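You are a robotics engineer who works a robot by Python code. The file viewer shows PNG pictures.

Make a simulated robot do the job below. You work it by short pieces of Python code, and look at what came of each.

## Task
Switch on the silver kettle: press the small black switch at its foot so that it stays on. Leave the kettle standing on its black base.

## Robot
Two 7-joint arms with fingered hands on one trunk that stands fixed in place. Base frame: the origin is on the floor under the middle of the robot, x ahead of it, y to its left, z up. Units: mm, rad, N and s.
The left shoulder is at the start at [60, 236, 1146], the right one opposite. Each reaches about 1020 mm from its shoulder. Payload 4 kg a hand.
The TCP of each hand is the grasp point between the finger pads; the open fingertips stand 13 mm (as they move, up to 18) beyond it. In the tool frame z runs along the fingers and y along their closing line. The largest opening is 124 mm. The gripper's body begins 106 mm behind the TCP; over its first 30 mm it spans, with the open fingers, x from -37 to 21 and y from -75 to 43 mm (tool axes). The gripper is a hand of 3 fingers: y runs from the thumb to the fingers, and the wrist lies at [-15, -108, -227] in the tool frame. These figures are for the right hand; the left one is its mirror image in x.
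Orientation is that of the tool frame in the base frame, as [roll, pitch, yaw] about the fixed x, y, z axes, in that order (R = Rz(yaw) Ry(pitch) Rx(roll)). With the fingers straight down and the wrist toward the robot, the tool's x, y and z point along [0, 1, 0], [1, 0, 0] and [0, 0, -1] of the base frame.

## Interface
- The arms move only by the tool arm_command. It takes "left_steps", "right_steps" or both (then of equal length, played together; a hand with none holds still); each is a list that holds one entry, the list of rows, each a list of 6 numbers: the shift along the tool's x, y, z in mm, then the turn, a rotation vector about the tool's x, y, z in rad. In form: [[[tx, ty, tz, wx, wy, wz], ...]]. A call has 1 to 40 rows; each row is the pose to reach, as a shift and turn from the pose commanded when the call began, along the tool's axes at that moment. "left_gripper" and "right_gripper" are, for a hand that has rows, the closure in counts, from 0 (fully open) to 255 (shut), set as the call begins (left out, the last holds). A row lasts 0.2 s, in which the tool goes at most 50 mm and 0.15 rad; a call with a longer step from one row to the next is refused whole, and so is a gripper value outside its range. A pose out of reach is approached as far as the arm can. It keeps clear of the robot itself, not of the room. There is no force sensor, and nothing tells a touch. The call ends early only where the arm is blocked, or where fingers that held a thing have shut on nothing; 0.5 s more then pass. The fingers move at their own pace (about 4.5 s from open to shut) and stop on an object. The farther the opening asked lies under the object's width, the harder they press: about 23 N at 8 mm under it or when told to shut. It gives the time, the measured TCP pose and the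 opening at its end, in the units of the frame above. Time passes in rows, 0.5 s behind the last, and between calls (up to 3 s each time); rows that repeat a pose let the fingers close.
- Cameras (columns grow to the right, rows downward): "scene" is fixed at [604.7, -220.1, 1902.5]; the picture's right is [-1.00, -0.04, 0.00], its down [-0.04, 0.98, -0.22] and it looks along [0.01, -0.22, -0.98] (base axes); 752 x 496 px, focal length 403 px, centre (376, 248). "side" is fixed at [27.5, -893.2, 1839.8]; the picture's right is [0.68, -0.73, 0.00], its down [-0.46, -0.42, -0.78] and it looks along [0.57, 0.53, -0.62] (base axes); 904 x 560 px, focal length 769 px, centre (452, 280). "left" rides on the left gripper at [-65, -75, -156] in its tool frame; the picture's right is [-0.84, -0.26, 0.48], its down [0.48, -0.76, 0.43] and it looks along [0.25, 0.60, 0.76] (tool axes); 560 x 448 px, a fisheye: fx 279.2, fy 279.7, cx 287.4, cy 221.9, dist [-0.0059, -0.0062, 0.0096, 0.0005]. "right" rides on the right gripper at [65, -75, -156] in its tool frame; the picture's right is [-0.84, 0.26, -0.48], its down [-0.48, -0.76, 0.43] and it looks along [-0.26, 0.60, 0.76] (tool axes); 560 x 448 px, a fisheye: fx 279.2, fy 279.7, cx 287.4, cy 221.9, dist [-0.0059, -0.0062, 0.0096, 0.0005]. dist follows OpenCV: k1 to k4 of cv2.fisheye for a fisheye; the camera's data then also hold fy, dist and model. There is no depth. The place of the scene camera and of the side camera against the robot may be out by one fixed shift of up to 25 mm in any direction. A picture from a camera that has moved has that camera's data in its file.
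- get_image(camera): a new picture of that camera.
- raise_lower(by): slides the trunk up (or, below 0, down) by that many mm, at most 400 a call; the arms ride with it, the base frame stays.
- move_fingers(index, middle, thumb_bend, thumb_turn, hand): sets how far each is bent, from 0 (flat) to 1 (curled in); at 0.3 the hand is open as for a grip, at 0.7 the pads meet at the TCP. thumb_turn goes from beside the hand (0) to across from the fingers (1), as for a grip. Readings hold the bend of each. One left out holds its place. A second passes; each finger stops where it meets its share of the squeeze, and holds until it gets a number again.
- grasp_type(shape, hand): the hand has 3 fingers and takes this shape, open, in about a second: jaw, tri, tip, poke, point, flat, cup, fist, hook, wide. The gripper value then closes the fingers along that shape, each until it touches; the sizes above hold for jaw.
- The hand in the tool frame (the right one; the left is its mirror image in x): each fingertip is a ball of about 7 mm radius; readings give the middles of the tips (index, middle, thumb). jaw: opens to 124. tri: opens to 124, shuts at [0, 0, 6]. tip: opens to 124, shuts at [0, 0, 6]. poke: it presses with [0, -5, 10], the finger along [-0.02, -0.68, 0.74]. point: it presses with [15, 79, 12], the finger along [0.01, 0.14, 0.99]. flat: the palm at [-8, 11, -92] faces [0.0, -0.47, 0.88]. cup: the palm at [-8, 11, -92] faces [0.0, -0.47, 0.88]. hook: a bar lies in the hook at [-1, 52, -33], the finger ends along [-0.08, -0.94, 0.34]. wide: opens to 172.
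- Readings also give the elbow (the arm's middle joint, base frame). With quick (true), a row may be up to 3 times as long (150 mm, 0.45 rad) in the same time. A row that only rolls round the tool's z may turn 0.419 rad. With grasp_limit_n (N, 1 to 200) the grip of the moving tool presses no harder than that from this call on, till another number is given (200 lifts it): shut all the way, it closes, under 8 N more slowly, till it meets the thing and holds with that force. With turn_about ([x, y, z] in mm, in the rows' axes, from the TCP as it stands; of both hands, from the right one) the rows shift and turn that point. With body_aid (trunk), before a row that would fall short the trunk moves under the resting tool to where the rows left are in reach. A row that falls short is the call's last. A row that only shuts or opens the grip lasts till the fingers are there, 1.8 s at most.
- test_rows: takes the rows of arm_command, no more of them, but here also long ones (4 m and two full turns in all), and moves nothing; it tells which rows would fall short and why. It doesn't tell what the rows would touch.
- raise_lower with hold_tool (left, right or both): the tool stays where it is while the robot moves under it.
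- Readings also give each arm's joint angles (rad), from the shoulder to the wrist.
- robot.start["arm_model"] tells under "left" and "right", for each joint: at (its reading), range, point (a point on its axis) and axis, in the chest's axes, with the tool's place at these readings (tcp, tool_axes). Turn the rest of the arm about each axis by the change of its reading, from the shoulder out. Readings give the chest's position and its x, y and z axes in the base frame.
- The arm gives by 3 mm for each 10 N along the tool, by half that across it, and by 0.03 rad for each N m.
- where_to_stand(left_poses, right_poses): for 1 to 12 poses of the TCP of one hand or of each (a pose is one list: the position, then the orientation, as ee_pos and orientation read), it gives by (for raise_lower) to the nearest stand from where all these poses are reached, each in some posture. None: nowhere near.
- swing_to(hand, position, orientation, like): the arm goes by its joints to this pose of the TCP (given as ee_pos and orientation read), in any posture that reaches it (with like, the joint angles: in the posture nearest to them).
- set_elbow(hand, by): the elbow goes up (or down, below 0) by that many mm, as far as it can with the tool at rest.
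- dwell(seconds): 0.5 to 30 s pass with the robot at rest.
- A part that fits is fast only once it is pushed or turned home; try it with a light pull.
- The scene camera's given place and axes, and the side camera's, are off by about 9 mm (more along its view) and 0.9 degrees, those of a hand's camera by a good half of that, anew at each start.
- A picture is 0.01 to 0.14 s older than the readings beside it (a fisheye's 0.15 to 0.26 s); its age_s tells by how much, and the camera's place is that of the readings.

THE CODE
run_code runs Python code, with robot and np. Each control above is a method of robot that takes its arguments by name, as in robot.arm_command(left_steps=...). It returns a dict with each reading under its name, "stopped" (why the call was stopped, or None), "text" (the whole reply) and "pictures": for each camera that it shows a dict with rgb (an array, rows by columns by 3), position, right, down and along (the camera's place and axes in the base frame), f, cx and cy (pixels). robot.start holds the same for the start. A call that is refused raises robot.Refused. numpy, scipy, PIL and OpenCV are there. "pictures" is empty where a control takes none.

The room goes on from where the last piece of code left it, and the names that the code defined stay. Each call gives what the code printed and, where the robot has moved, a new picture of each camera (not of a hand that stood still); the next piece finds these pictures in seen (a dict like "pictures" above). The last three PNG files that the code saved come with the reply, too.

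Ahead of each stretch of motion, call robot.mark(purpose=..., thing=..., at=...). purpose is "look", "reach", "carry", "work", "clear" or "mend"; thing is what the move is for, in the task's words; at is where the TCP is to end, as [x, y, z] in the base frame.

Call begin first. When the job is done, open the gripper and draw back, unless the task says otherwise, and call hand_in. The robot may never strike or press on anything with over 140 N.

Request:
begin()

```text
The code runs in /workdir/runs/start0.
clock: 0.0
left_ee_pos: [517.8, -58.7, 1270.3]
left_orientation: [-3.141, -0.002, 1.57]
left_width: 123.4
left_shape: jaw
left_bend: [0.3, 0.3, 0.3, 0.98]
left_fingertips: [[-8.0, 69.0, 5.1], [10.1, 69.9, 4.8], [0.1, -68.8, 1.7]]
left_joint angles: [-0.869, 0.332, -0.049, 1.696, -0.806, 1.021, 1.112]
left_elbow: [169.8, 244.1, 1531.6]
right_ee_pos: [400.5, -448.8, 1194.6]
right_orientation: [3.141, -0.001, 1.573]
right_width: 123.7
right_shape: jaw
right_bend: [0.3, 0.3, 0.3, 0.98]
right_fingertips: [[7.6, 68.7, 5.2], [-9.4, 69.0, 4.9], [0.0, -68.9, 2.0]]
right_joint angles: [0.106, -0.396, -0.257, 2.178, -0.216, 0.632, -0.374]
right_elbow: [-57.8, -367.1, 1506.9]
trunk travel left (down, up): [-509.0, 81.0]
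chest position: [-0.1, -1.4, 1146.7]
chest axes: [[1.0, 0.0, -0.0008], [0.0, 1.0, 0.0009], [0.0008, -0.0009, 1.0]]
at 0 s; pictures: scene, right, left, side
```

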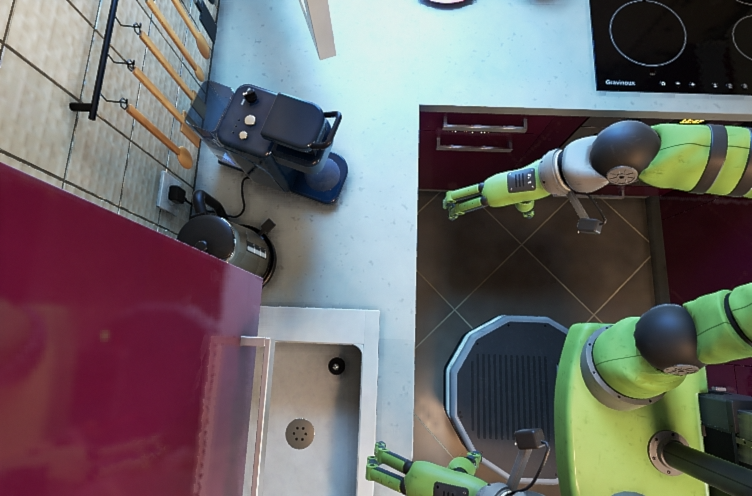

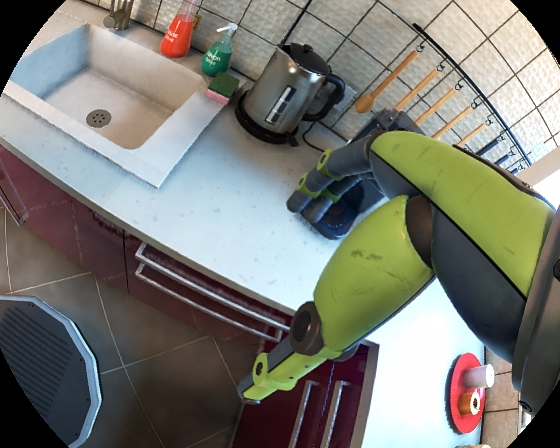

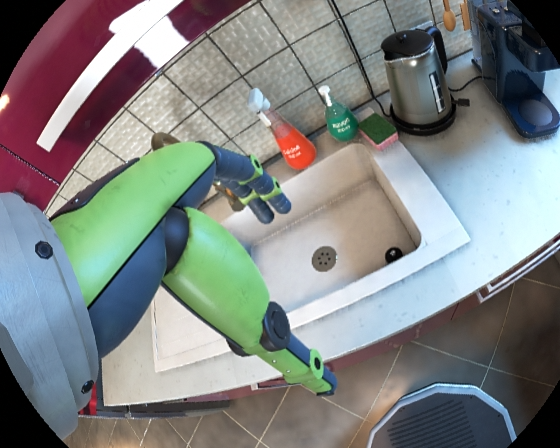

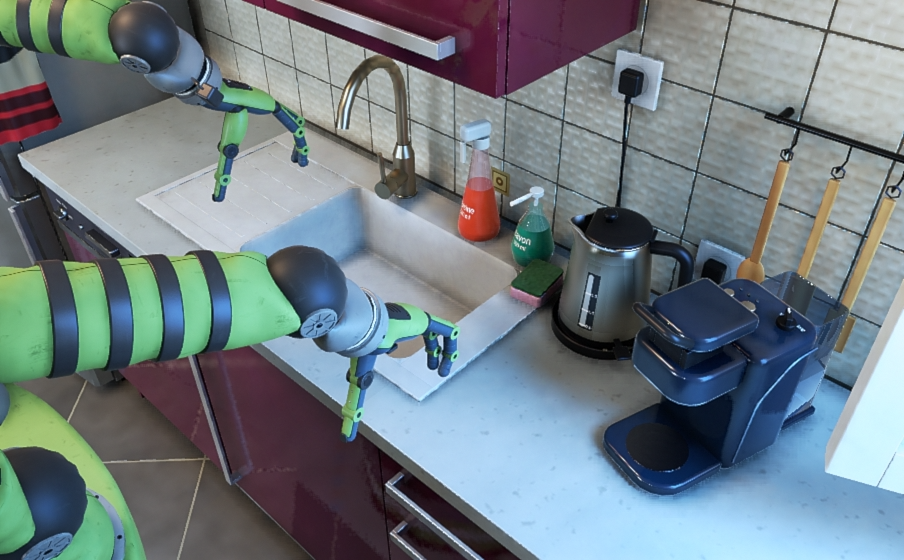

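```python
from PIL import Image
P=robot.start["pictures"]
for k,v in P.items():
    print(k,{a:(b if a!='rgb' else b.shape) for a,b in v.items()})
def crop(p,box,s,name):
    im=Image.fromarray(p['rgb']).crop(box); im=im.resize((im.width*s,im.height*s),Image.BICUBIC); im.save(name)
crop(P['scene'],(170,170,310,310),7,'a.png')
crop(P['left'],(370,20,510,160),7,'b.png')
crop(P['side'],(540,230,700,390),6,'c.png')
print(robot.start['arm_model'])
```

```text
scene {'position': array([ 604.7, -220.1, 1902.5]), 'right': array([-0.9993, -0.0382,  0.    ]), 'down': array([-0.0373,  0.9755, -0.217 ]), 'along': array([ 0.0083, -0.2169, -0.9762]), 'f': 402.9, 'cx': 376.0, 'cy': 248.0, 'age_s': 0.107, 'rgb': (496, 752, 3)}
right {'position': array([ 325.7, -384.5, 1350.4]), 'right': array([ 0.2563, -0.8377,  0.4823]), 'down': array([-0.76  , -0.483 , -0.4349]), 'along': array([ 0.5972, -0.2552, -0.7604]), 'f': 279.2, 'cx': 287.4, 'cy': 221.9, 'fy': 279.7, 'dist': array([-0.0059, -0.0062,  0.0096,  0.0005]), 'model': 'fisheye', 'age_s': 0.179, 'rgb': (448, 560, 3)}
left {'position': array([ 442.7, -124.8, 1426.5]), 'right': array([-0.2582, -0.8371, -0.4823]), 'down': array([-0.7603,  0.4841, -0.4331]), 'along': array([ 0.596 ,  0.255 , -0.7614]), 'f': 279.2, 'cx': 287.4, 'cy': 221.9, 'fy': 279.7, 'dist': array([-0.0059, -0.0062,  0.0096,  0.0005]), 'model': 'fisheye', 'age_s': 0.238, 'rgb': (448, 560, 3)}
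side {'position': array([  27.5, -893.2, 1839.8]), 'right': array([ 0.6792, -0.7339,  0.    ]), 'down': array([-0.4585, -0.4243, -0.7809]), 'along': array([ 0.5731,  0.5304, -0.6247]), 'f': 769.3, 'cx': 452.0, 'cy': 280.0, 'age_s': 0.107, 'rgb': (560, 904, 3)}
{'left': {'at': [-0.86865, 0.33126, -0.04939, 1.69559, -0.80582, 1.02119, 1.11125], 'range': [[-2.25147, 2.25147], [-1.46608, 2.05949], [-2.56563, 2.56563], [0.03491, 2.56563], [-2.86234, 2.86234], [-2.00713, 2.00713], [-3.00197, 3.00197]], 'point': [[59.2, 177.5, -161.5], [59.1, 236.6, 0.1], [84.0, 247.6, 116.2], [167.7, 243.4, 384.5], [252.3, 152.4, 399.7], [408.1, -40.7, 352.2], [450.2, -40.7, 296.3]], 'axis': [[-0.0008, 0.3438, 0.9391], [0.7636, 0.6065, -0.2214], [-0.2093, -0.0919, -0.9735], [0.7326, 0.6447, -0.2183], [-0.6166, 0.7644, 0.1883], [0.7153, 0.4441, 0.5396], [-0.6024, 0.0007, 0.7982]], 'slides': [False, False, False, False, False, False, False], 'tcp': [515.8, -56.0, 125.5], 'tool_axes': [[-0.0002, 1.0, -0.0009], [1.0, 0.0002, 0.0008], [0.0008, -0.0009, -1.0]]}, 'right': {'at': [0.10734, -0.39619, -0.25656, 2.17782, -0.2166, 0.63268, -0.37315], 'range': [[-2.25147, 2.25147], [-1.46608, 2.05949], [-2.56563, 2.56563], [0.03491, 2.56563], [-2.86234, 2.86234], [-2.00713, 2.00713], [-3.00197, 3.00197]], 'point': [[59.2, -175.7, -161.2], [59.1, -234.5, 0.6], [13.2, -267.5, 105.6], [-60.0, -362.4, 359.8], [56.9, -407.1, 356.4], [290.6, -461.5, 277.7], [332.8, -461.6, 221.9]], 'axis': [[0.0008, 0.342, -0.9397], [0.1068, 0.9343, 0.3402], [-0.3844, -0.2767, 0.8808], [0.336, 0.8467, 0.4126], [0.9255, -0.2154, -0.3116], [0.2906, 0.9314, 0.2191], [0.6027, -0.0003, -0.798]], 'slides': [False, False, False, False, False, False, False], 'tcp': [398.5, -446.5, 51.1], 'tool_axes': [[-0.0003, 1.0, -0.0006], [1.0, 0.0003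, 0.0011], [0.0011, -0.0006, -1.0]]}}
at 0 s; pictures: a.png, b.png, c.png
```

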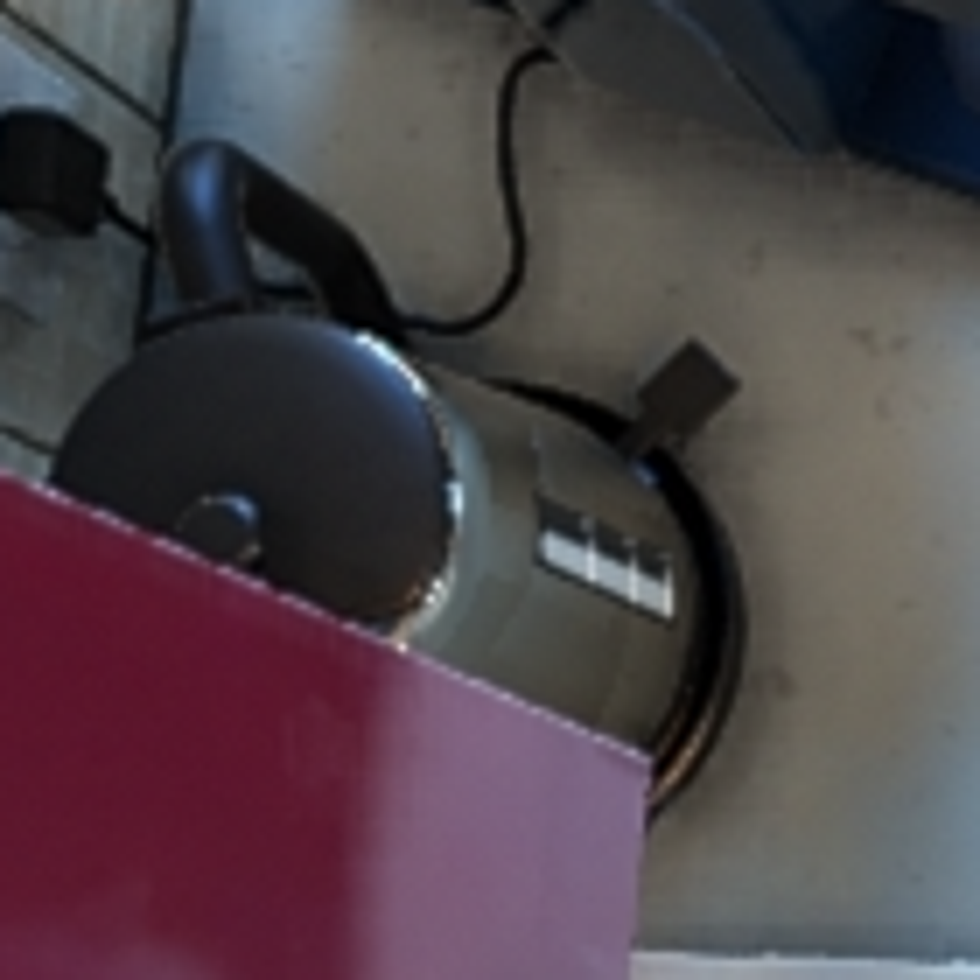

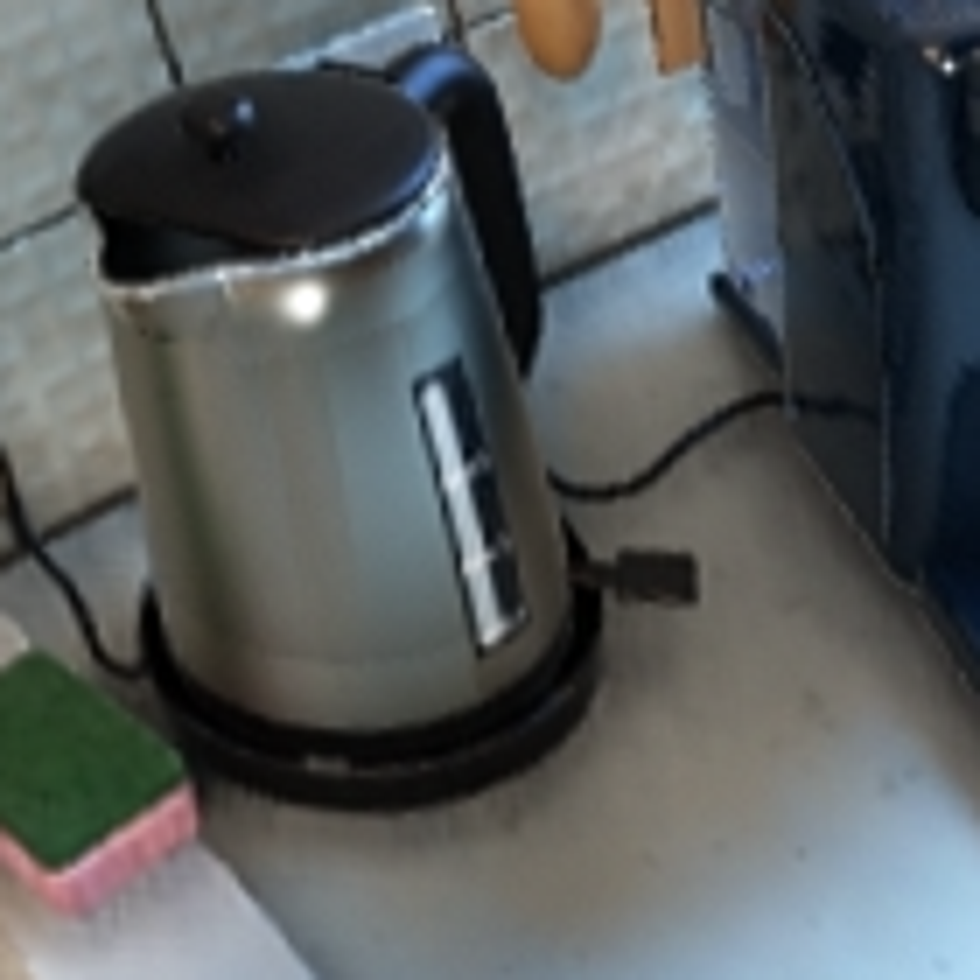

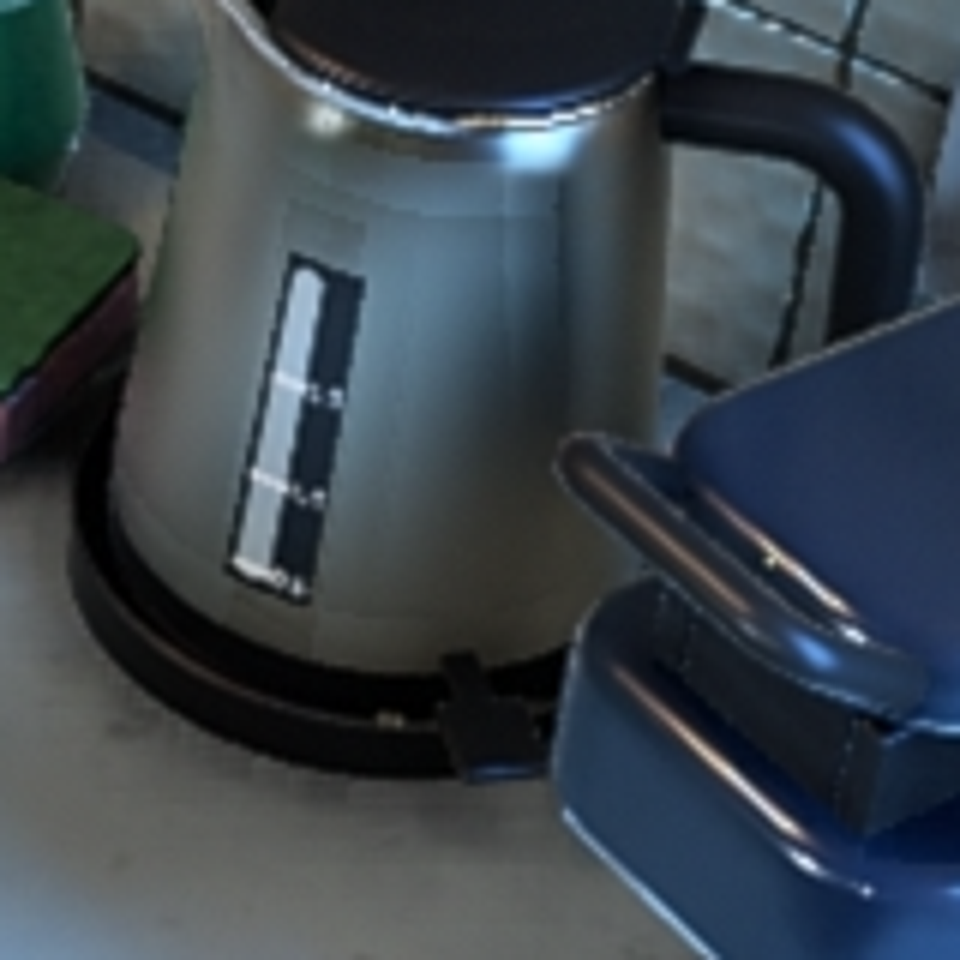

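```python
import cv2
from scipy.spatial.transform import Rotation as Rot
np.set_printoptions(precision=3,suppress=True,linewidth=150)
def ray(p,u,v):
    if p.get('model')=='fisheye':
        K=np.array([[p['f'],0,p['cx']],[0,p['fy'],p['cy']],[0,0,1]])
        x,y=cv2.fisheye.undistortPoints(np.array([[[u,v]]],float),K,np.array(p['dist']))[0,0]
    else: x,y=(u-p['cx'])/p['f'],(v-p['cy'])/p['f']
    d=x*p['right']+y*p['down']+p['along']; return np.array(p['position']),d/np.linalg.norm(d)
def proj(p,X):
    d=np.array(X,float)-p['position']; c=np.array([d@p['right'],d@p['down'],d@p['along']])
    if p.get('model')=='fisheye':
        r=np.hypot(c[0],c[1]); th=np.arctan2(r,c[2]); k=p['dist']
        td=th*(1+k[0]*th**2+k[1]*th**4+k[2]*th**6+k[3]*th**8)
        return np.array([p['cx']+p['f']*td*c[0]/r,p['cy']+p['fy']*td*c[1]/r])
    return np.array([p['cx']+p['f']*c[0]/c[2],p['cy']+p['f']*c[1]/c[2]])
def tri(obs):
    A=np.zeros((3,3));b=np.zeros(3)
    for p,u,v in obs:
        o,d=ray(p,u,v);M=np.eye(3)-np.outer(d,d);A+=M;b+=M@o
    X=np.linalg.solve(A,b)
    return X,[ (proj(p,X)-[u,v]).round(1) for p,u,v in obs]
def onz(p,u,v,z):
    o,d=ray(p,u,v);return o+d*(z-o[2])/d[2]
crop(P['right'],(220,30,360,170),7,'a.png')
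print('sw',tri([(P['scene'],170+686/7,170+390/7),(P['left'],370+657/7,20+575/7),(P['side'],540+492/6,230+735/6)]))
print('knob',tri([(P['scene'],170+218/7,170+530/7),(P['left'],370+218/7,20+115/7),(P['side'],612,213)]))
print('sink corner',tri([(P['scene'],379,310),(P['left'],470,240),(P['side'],420,400),(P['right'],158,186)]))
print('drain',tri([(P['scene'],300,433),(P['left'],324,259),(P['right'],98,118)]))
```

```text
sw (array([ 876.649, -479.121,  951.857]), [array([ 1. , -0.8]), array([-3.4, -4.3]), array([-3.5,  5.8])])
knob (array([ 946.952, -384.273, 1145.958]), [array([ 0.8, -2.3]), array([-5.2, -4. ]), array([-3.1,  7.2])])
sink corner (array([ 597.973, -281.665,  917.207]), [array([0.7, 1.6]), array([-0.9, -3.7]), array([-6.4,  5. ]), array([ 4.5, -2. ])])
drain (array([792.558,  39.939, 746.293]), [array([1.8, 1.7]), array([-0.8,  1.9]), array([ 3.9, -0.8])])
at 0 s; pictures: a.png
```

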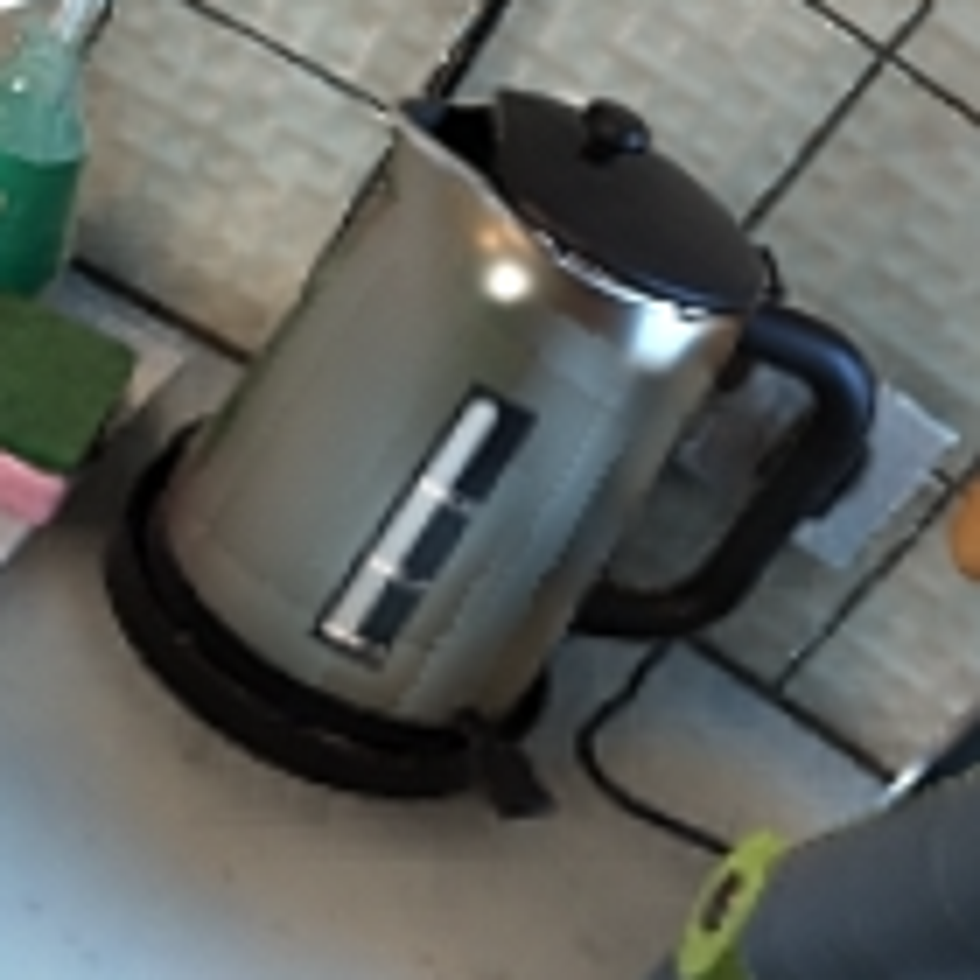

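```python
crop(P['scene'],(150,60,450,460),4,'a.png')
crop(P['left'],(260,0,560,300),4,'b.png')
crop(P['right'],(70,0,400,300),4,'c.png')
```

```text
at 0 s; pictures: a.png, b.png, c.png
```

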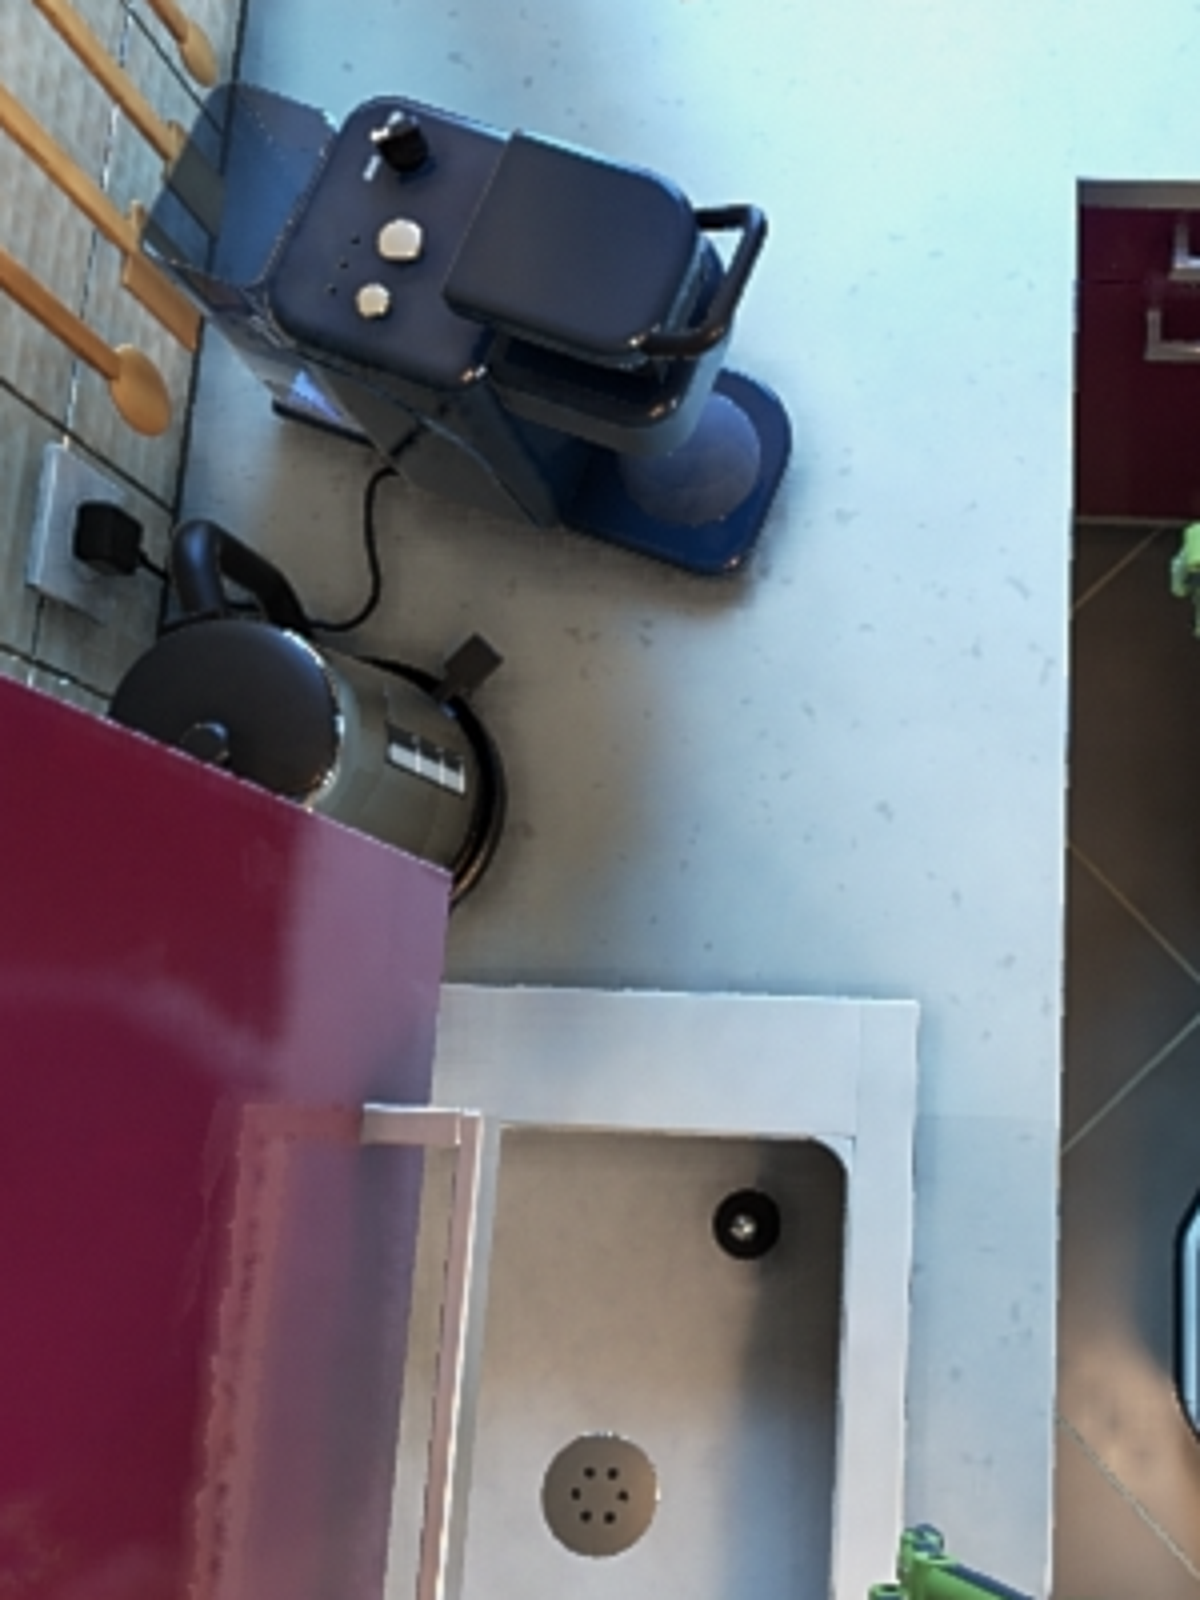

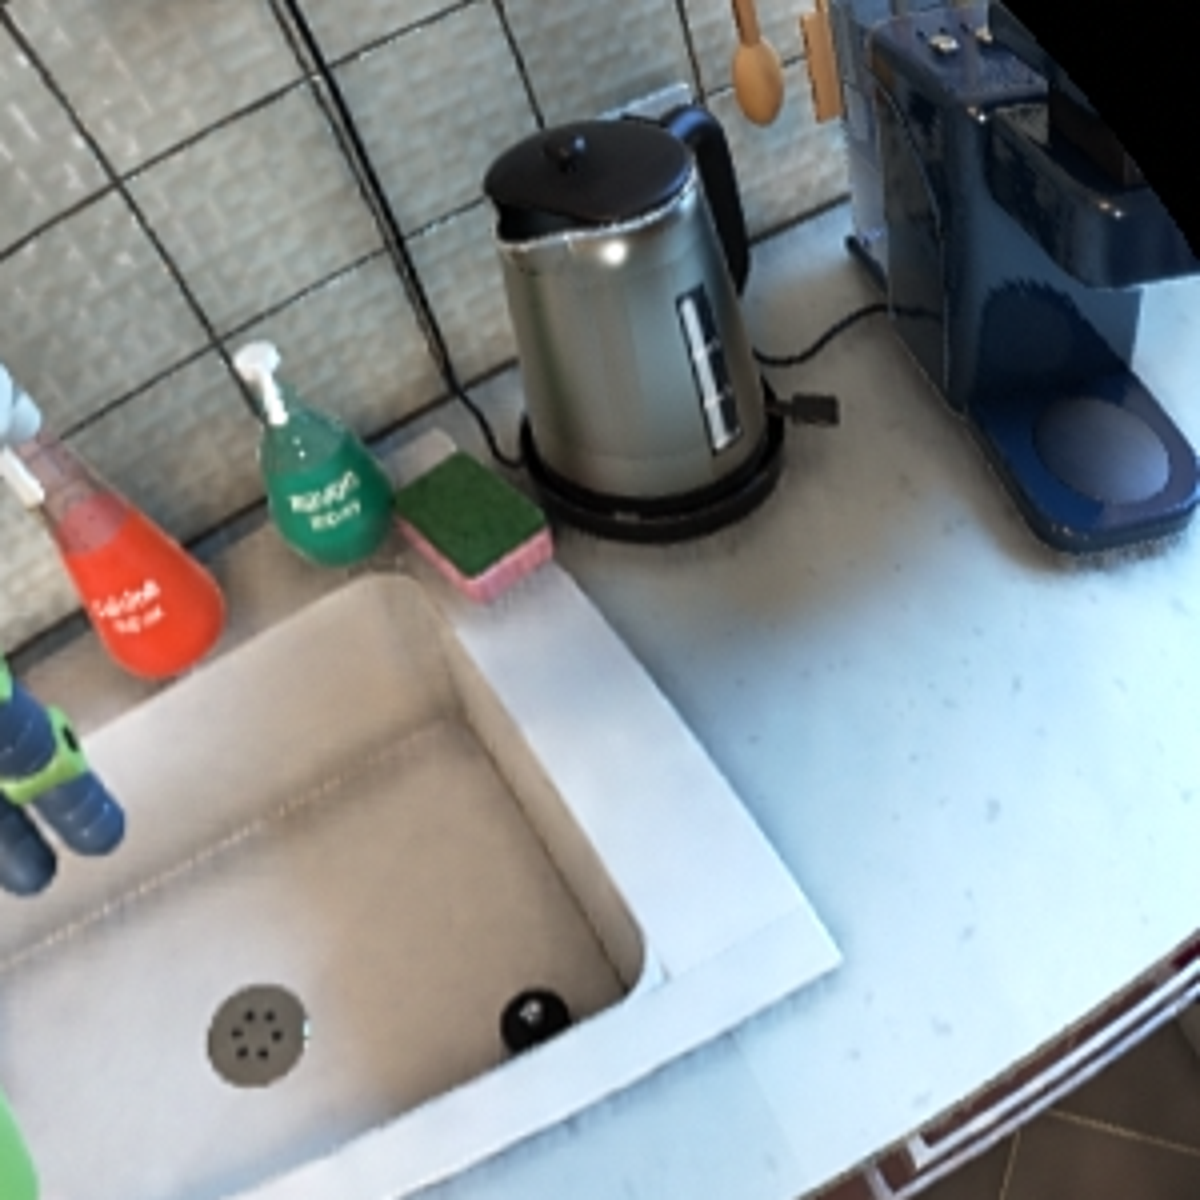

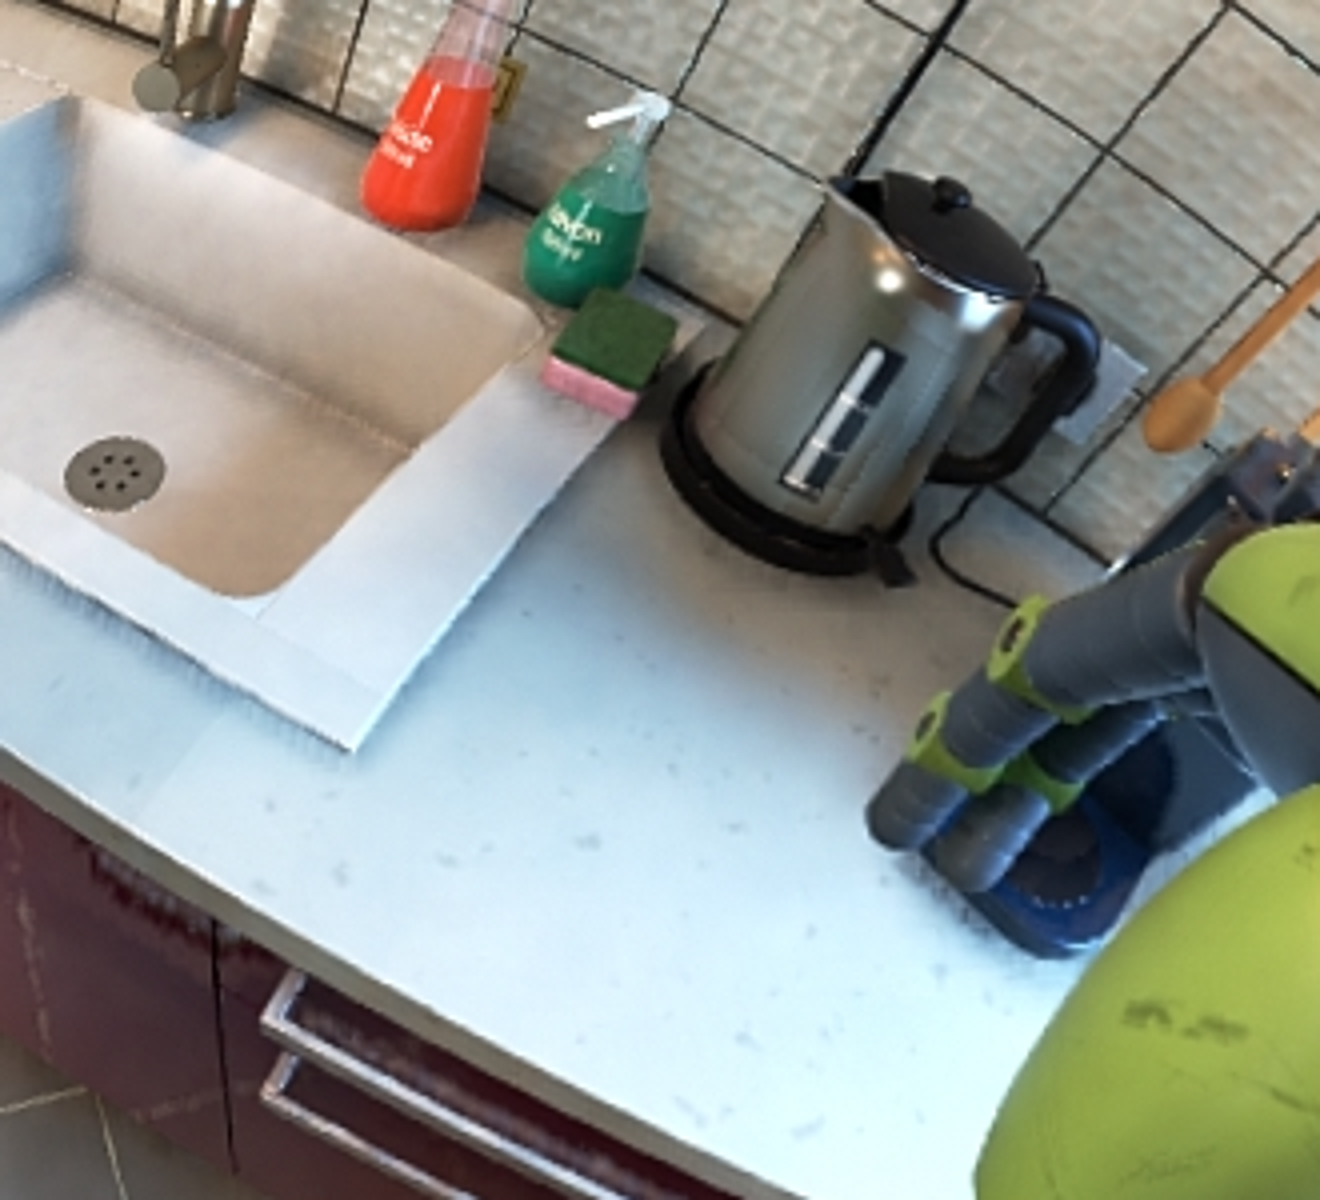

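```python
crop(P['side'],(380,150,880,520),3,'d.png')
```

```text
at 0 s; pictures: d.png
```

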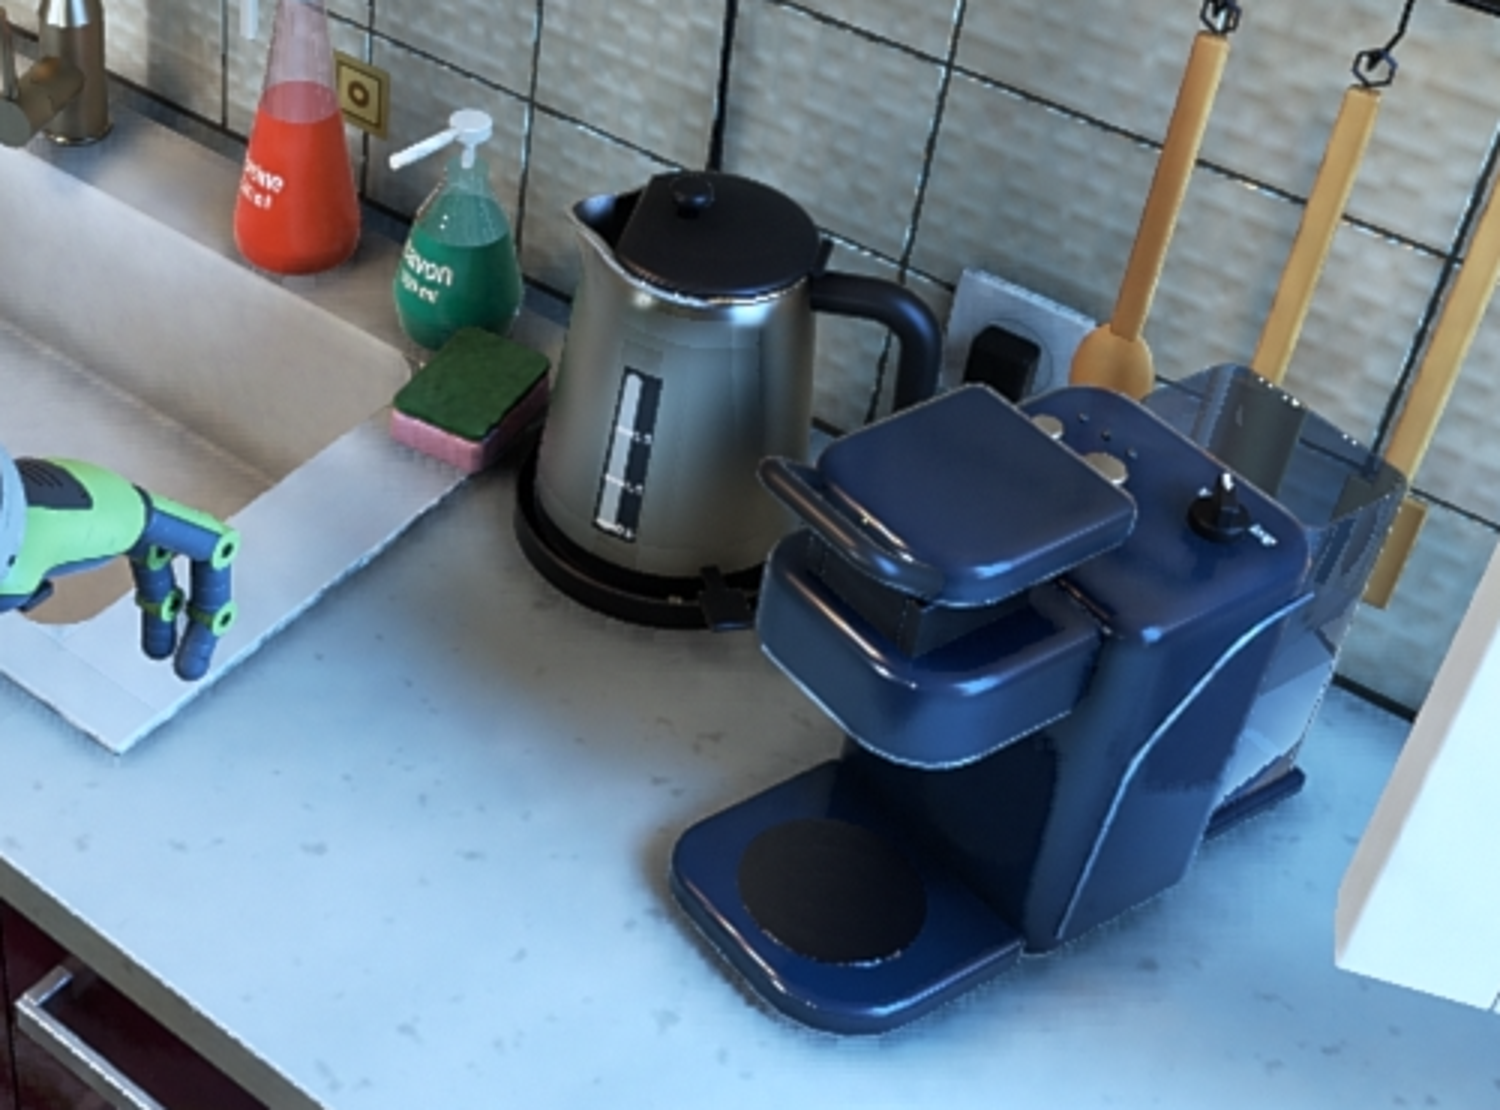

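```python
from scipy.optimize import least_squares
S=lambda u,v:('scene',150+u/4,60+v/4)
L=lambda u,v:('left',260+u/4,v/4)
R_=lambda u,v:('right',70+u/4,v/4)
D=lambda u,v:('side',380+u/3,150+v/3)
F={
'sw':[('scene',170+686/7,170+390/7),('left',370+657/7,20+573/7),('side',540+492/6,230+735/6),('right',220+512/7,30+776/7)],
'knob':[S(206,742),L(564,147),R_(952,190),D(692,188)],
'sinkc':[S(918,1001),L(841,962),R_(354,750),D(119,751)],
'drain':[S(600,1494),L(257,1035),R_(114,473)],
'plug':[S(742,1226),L(531,1011)],
'winTL':[S(389,762),L(677,298),R_(870,339),D(625,367)],
'winTR':[S(388,724),L(703,285),R_(907,356),D(663,378)],
'winBL':[S(464,795),L(714,456),R_(779,481),D(592,525)],
'winBR':[S(464,757),L(741,436),R_(818,501),D(634,542)],
'pump':[L(257,355),R_(651,103),D(470,122)],
'spoon':[S(140,390),L(758,80),R_(1180,415)],
'spk1':[S(884,808),L(993,808),R_(587,841),D(316,849)],
'tray':[S(690,457),L(1100,450),D(832,888)],
'btn1':[S(372,299),L(943,42),D(1046,427)],
'btn2':[S(400,239),D(1104,465)],
'sinkback':[L(440,430),R_(706,326)],
'corner':[S(1078,179),('right',379,344)],
'cab':[S(450,873),('side',497,97)],
'tile1':[R_(1108,151),D(948,66)],
'hl':[S(712,338),D(770,468)],
'hr':[S(755,215),D(905,580)],
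}
cams=['scene','side','left','right']
def adj(p,x):
    q=dict(p);Rm=Rot.from_rotvec(x[3:6]).as_matrix()
    q['position']=p['position']+x[:3]
    for k in('right','down','along'):q[k]=Rm@p[k]
    return q
def T(pos,ori): return np.array(pos,float),Rot.from_euler('xyz',ori).as_matrix()
pr,Rr=T(robot.start['right_ee_pos'],robot.start['right_orientation'])
pl,Rl=T(robot.start['left_ee_pos'],robot.start['left_orientation'])
tr=[pr+Rr@np.array(t) for t in robot.start['right_fingertips']]
tl=[pl+Rl@np.array(t) for t in robot.start['left_fingertips']]
known=[(tr[0],D(158,645)),(tr[1],D(191,665)),(tr[2],('side',349,436)),(tl[2],('side',218,197))]
names=list(F)
X0=np.array([tri([(P[c],u,v) for c,u,v in F[n]])[0] for n in names])
def res(x):
    C={c:adj(P[c],x[6*i:6*i+6]) for i,c in enumerate(cams)}
    X=x[24:].reshape(-1,3);r=[]
    for n,Xi in zip(names,X):
        w=3 if n in('hl','hr','spoon','cab','corner') else .6
        for c,u,v in F[n]: r+=list((proj(C[c],Xi)-[u,v])/w)
    for Xi,(c,u,v) in known: r+=list((proj(C[c],Xi)-[u,v])/2)
    for i,c in enumerate(cams):
        s=(14,.012) if i<2 else (4,.007)
        r+=list(x[6*i:6*i+3]/s[0])+list(x[6*i+3:6*i+6]/s[1])
    return np.array(r)
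sol=least_squares(res,np.r_[np.zeros(24),X0.ravel()],loss='soft_l1',x_scale='jac')
print(sol.cost,sol.x[:24].reshape(4,6))
C={c:adj(P[c],sol.x[6*i:6*i+6]) for i,c in enumerate(cams)}
XX=dict(zip(names,sol.x[24:].reshape(-1,3)))
for n in names: print(n,XX[n].round(1),[(proj(C[c],XX[n])-[u,v]).round(1).tolist() for c,u,v in F[n]])
for c in cams: print(c,[proj(C[c],t).round(1).tolist() for t in tr+tl])
```

```text
14.897994889804334 [[-0.368 -5.942 -2.029  0.011  0.002 -0.004]
 [-9.862  1.2   -2.783 -0.001  0.009 -0.002]
 [ 0.246  1.829  2.182 -0.001  0.003  0.019]
 [ 0.06  -2.17  -1.46  -0.001 -0.004 -0.006]]
sw [ 878.2 -476.5  938.1] [[0.1, -0.2], [-0.1, 0.3], [0.1, -0.3], [-0.1, 0.1]]
knob [ 946.7 -379.4 1136.9] [[0.2, 0.5], [-0.3, -0.9], [0.2, -0.0], [0.1, 0.5]]
sinkc [ 596.8 -280.5  904. ] [[-0.2, 0.1], [0.1, -0.8], [-0.3, 0.1], [-0.2, 0.1]]
drain [798.4  46.3 734.2] [[0.1, 0.1], [-0.1, 0.2], [0.6, -0.0]]
plug [ 710.1 -133.2  760.5] [[0.0, -0.1], [-0.1, 0.0]]
winTL [ 883.7 -389.5 1058.2] [[-0.0, -0.3], [-0.1, 0.6], [0.1, 0.1], [-0.1, -0.3]]
winTR [ 887.1 -410.7 1058.9] [[-0.4, -0.7], [-0.1, -0.8], [-0.4, 0.2], [-0.6, 0.2]]
winBL [ 871.6 -390.2  950.8] [[0.3, 0.3], [0.1, -0.0], [-0.2, 0.0], [0.4, -0.2]]
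winBR [ 875.5 -415.2  950.1] [[-0.3, -0.4], [0.4, -0.0], [-0.7, -0.2], [-0.1, 0.0]]
pump [1014.1 -182.6 1063.7] [[0.0, 0.3], [0.2, -0.3], [0.0, 0.1]]
spoon [1040.  -591.6 1067. ] [[-0.2, 0.3], [0.3, 0.4], [0.5, -0.2]]
spk1 [ 621.4 -399.8  899. ] [[0.1, 0.3], [-0.1, 0.5], [0.8, 0.0], [0.1, -0.1]]
tray [ 754.4 -618.9  928.6] [[-0.3, 0.1], [0.2, -0.2], [-0.1, 0.1]]
btn1 [ 888.8 -614.2 1139.4] [[0.4, 0.1], [-0.1, 0.3], [0.3, -0.3]]
btn2 [ 877.9 -647.4 1141.7] [[-0.1, -0.1], [-0.1, 0.0]]
sinkback [1061.4 -280.9  903.5] [[0.0, 0.1], [0.1, -0.0]]
corner [ 505.6 -841.   900. ] [[-0.4, 0.5], [0.4, 0.4]]
cab [ 754.1 -291.1 1379.5] [[-0.3, -0.3], [-0.5, 0.1]]
tile1 [1089.6 -444.5 1176. ] [[0.0, -0.2], [0.0, 0.1]]
hl [ 705.2 -567.6 1204.2] [[-0.2, -0.2], [-0.2, 0.1]]
hr [ 691.6 -639.1 1195. ] [[-1.2, -1.4], [-1.0, 0.4]]
scene [[453.1, 215.8], [452.9, 206.9], [528.7, 213.7], [383.8, 444.7], [382.8, 458.2], [478.9, 455.0]]
side [[433.0, 365.6], [443.7, 372.3], [348.9, 435.6], [302.0, 161.9], [294.7, 157.3], [217.8, 196.1]]
left [[646.8, 158.5], [653.0, 151.9], [738.6, 259.6], [282.7, 204.6], [263.8, 214.3], [323.7, 384.2]]
right [[292.5, 204.8], [310.3, 214.8], [248.5, 387.1], [72.4, -56.5], [64.0, -59.1], [-48.2, -34.1]]
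at 0 s; pictures: none, as the robot has not moved
```

```python
print('white cab',tri([(C['scene'],320,58),(C['side'],826,472)]),tri([(C['scene'],336,56),(C['side'],826,472)]))
print('mach foot',onz(C['scene'],150+555/4,60+528/4,900),'top corner',tri([(C[c],u,v) for c,u,v in (S(474,375),L(975,112))]),'head',tri([(C[c],u,v) for c,u,v in (S(658,410),L(1110,208))]))
for uv in[(693,338),(742,385),(680,445),(634,397),(630,445)]: print(onz(C['scene'],170+uv[0]/7,170+uv[1]/7,938))
R0=np.array([[0,1,0],[1,0,0],[0,0,-1.]]).T
def Rt(yaw,pitch): return Rot.from_euler('z',yaw,degrees=True).as_matrix()@Rot.from_euler('y',-pitch,degrees=True).as_matrix()@R0
def rows_to(p0,Ra,poses): return [list(Ra.T@(p-p0))+list(Rot.from_matrix(Ra.T@Rb).as_rotvec()) for p,Rb in poses]
sw=XX['sw'];tip=np.array([15,79,12.])
for yaw,pit in[(-25,0),(-25,10),(-25,20)]:
    Rg=Rt(yaw,pit);pg=sw-Rg@tip
    print(yaw,pit,'tcp',pg,'wrist',pg+Rg@[-15,-108,-227],'cam',pg+Rg@[65,-75,-156],'finger',Rg@[.01,.14,.99])
    print(robot.test_rows(right_steps=[rows_to(pr,Rr,[(pg+[0,0,60],Rg),(pg-[0,0,15],Rg)])])['text'])
```

```text
white cab (array([ 747.862, -837.294, 1075.462]), [array([2.6, 3.5]), array([ 7.6, -3.1])]) (array([ 714.299, -834.329, 1099.895]), [array([0., 0.]), array([ 0., -0.])])
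mach foot [ 843.305 -578.696  900.   ] top corner (array([ 837.428, -580.27 , 1126.749]), [array([-0., -0.]), array([ 0., -0.])]) head (array([ 740.602, -567.45 , 1122.37 ]), [array([ 0.8, -0.6]), array([-0.9, -0.1])])
[ 877.763 -495.157  938.   ]
[ 858.96 -478.57  938.  ]
[ 878.868 -456.072  938.   ]
[ 896.633 -472.903  938.   ]
[ 896.417 -455.472  938.   ]
-25 0 tcp [ 800.262 -456.702  950.082] wrist [ 696.041 -424.653 1177.082] cam [ 759.759 -366.095 1106.082] finger [ 0.131 -0.05  -0.99 ]
every row is in reach
right fingertips at the last pose, as now bent (base frame): [[865.0, -478.0, 932.0], [858.0, -494.0, 932.0], [737.0, -427.0, 935.0]]
-25 10 tcp [ 799.461 -456.328  936.181] wrist [ 661.003 -408.315 1140.979] cam [ 735.44  -354.755 1076.788] finger [ 0.285 -0.122 -0.951]
every row is in reach
right fingertips at the last pose, as now bent (base frame): [[864.0, -478.0, 930.0], [857.0, -493.0, 930.0], [737.0, -427.0, 909.0]]
-25 20 tcp [ 800.86  -456.981  922.339] wrist [ 632.178 -394.874 1098.711] cam [ 716.1   -345.737 1043.279] finger [ 0.43  -0.19  -0.882]
every row is in reach
right fingertips at the last pose, as now bent (base frame): [[863.0, -478.0, 928.0], [856.0, -493.0, 928.0], [742.0, -430.0, 884.0]]
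at 0 s; pictures: scene, side
```

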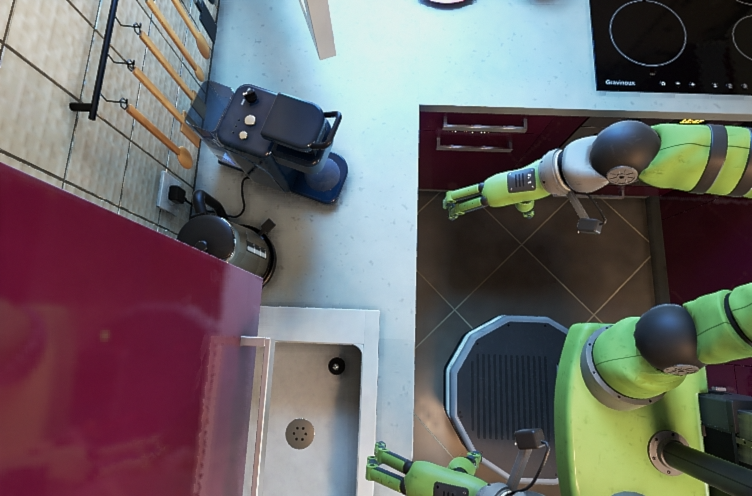

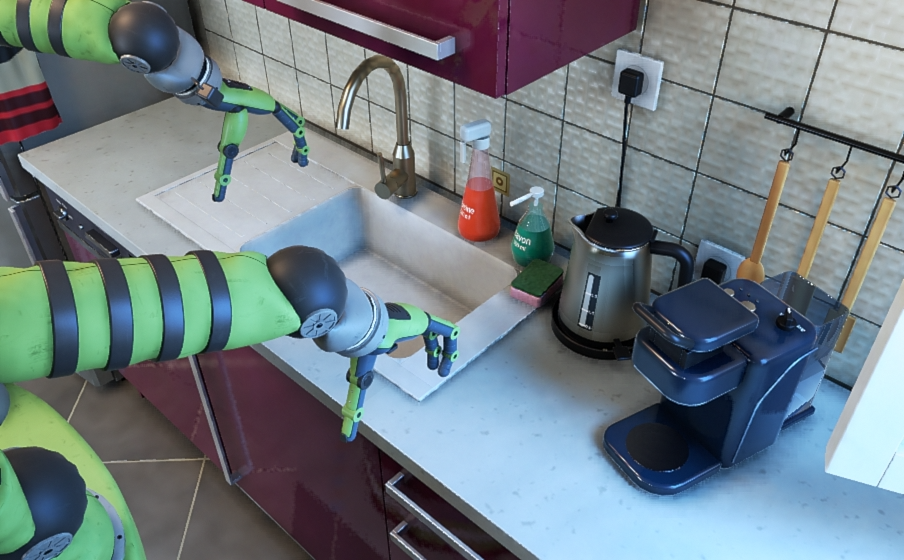

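```python
Rg=Rt(-20,10);hover=sw+[0,0,40]-Rg@tip
robot.mark(purpose="reach",thing="small black switch of the silver kettle",at=hover.tolist())
r=robot.grasp_type(shape="point",hand="right");print(r['text'])
p0,Ra=T(r['right_ee_pos'],r['right_orientation'])
rv=Rot.from_matrix(Ra.T@Rg).as_rotvec()
N=18;poses=[]
ctrl=hover+np.array([-90,30,110])
for i in range(1,N+1):
    t=i/N;s=t*t*(3-2*t)
    poses.append(((1-s)**2*p0+2*s*(1-s)*ctrl+s*s*hover,Ra@Rot.from_rotvec(rv*min(1,s*1.3)).as_matrix()))
print(max(np.linalg.norm(poses[i+1][0]-poses[i][0]) for i in range(N-1)))
rows=rows_to(p0,Ra,poses)
t=robot.test_rows(right_steps=[rows])['text'];print(t)
if 'every row is in reach' in t:
    r=robot.arm_command(right_steps=[rows]);print(r['text']);print(hover)
```

```text
clock: 1.6
left_ee_pos: [517.7, -58.9, 1270.5]
left_orientation: [-3.139, -0.002, 1.57]
left_width: 123.4
left_shape: jaw
left_bend: [0.3, 0.3, 0.3, 0.98]
left_fingertips: [[-8.0, 69.0, 5.1], [10.1, 69.9, 4.8], [0.1, -68.8, 1.7]]
left_joint angles: [-0.869, 0.332, -0.049, 1.693, -0.805, 1.023, 1.11]
left_elbow: [169.8, 244.1, 1531.6]
right_ee_pos: [400.3, -449.0, 1194.6]
right_orientation: [-3.141, -0.001, 1.573]
right_width: 0.0
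right_shape: point
right_bend: [0.22, 0.99, 1.0, 0.85]
right_fingertips: [[15.6, 81.8, 3.6], [-9.8, -11.9, -67.3], [22.0, 51.0, -30.0]]
right_joint angles: [0.106, -0.396, -0.258, 2.176, -0.216, 0.634, -0.374]
right_elbow: [-57.8, -367.1, 1506.9]
trunk travel left (down, up): [-509.0, 81.0]
chest position: [-0.2, -1.4, 1146.7]
chest axes: [[1.0, 0.0, -0.0008], [0.0, 1.0, 0.0009], [0.0008, -0.0009, 1.0]]
40.89747173980956
every row is in reach
right fingertips at the last pose, as now bent (base frame): [[879.0, -477.0, 990.0], [772.0, -463.0, 1044.0], [847.0, -458.0, 1017.0]]
clock: 6.6
left_ee_pos: [518.0, -58.8, 1270.4]
left_orientation: [-3.139, -0.002, 1.57]
left_width: 123.4
left_shape: jaw
left_bend: [0.3, 0.3, 0.3, 0.98]
left_fingertips: [[-8.0, 69.0, 5.1], [10.1, 69.9, 4.8], [0.1, -68.8, 1.7]]
left_joint angles: [-0.871, 0.33, -0.049, 1.696, -0.806, 1.025, 1.112]
left_elbow: [169.4, 243.4, 1529.8]
right_ee_pos: [796.6, -461.6, 979.4]
right_orientation: [2.967, -0.003, 1.218]
right_width: 118.2
right_shape: point
right_bend: [0.25, 1.0, 1.0, 0.89]
right_fingertips: [[13.4, 78.3, 4.7], [-8.8, -12.0, -70.7], [20.0, 50.1, -30.0]]
right_joint angles: [-0.03, 0.749, -0.468, 1.466, -0.733, 0.066, 0.749]
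right_elbow: [360.9, -333.2, 1394.1]
right joints allow a turn about the tool's z of: [1.92, -1.745]
trunk travel left (down, up): [-509.0, 81.0]
chest position: [2.8, -0.6, 1145.7]
chest axes: [[1.0, 0.0, -0.0021], [0.0, 1.0, 0.0008], [0.0021, -0.0008, 1.0]]
[ 798.003 -463.267  976.181]
at 7 s; pictures: scene, right, side
```

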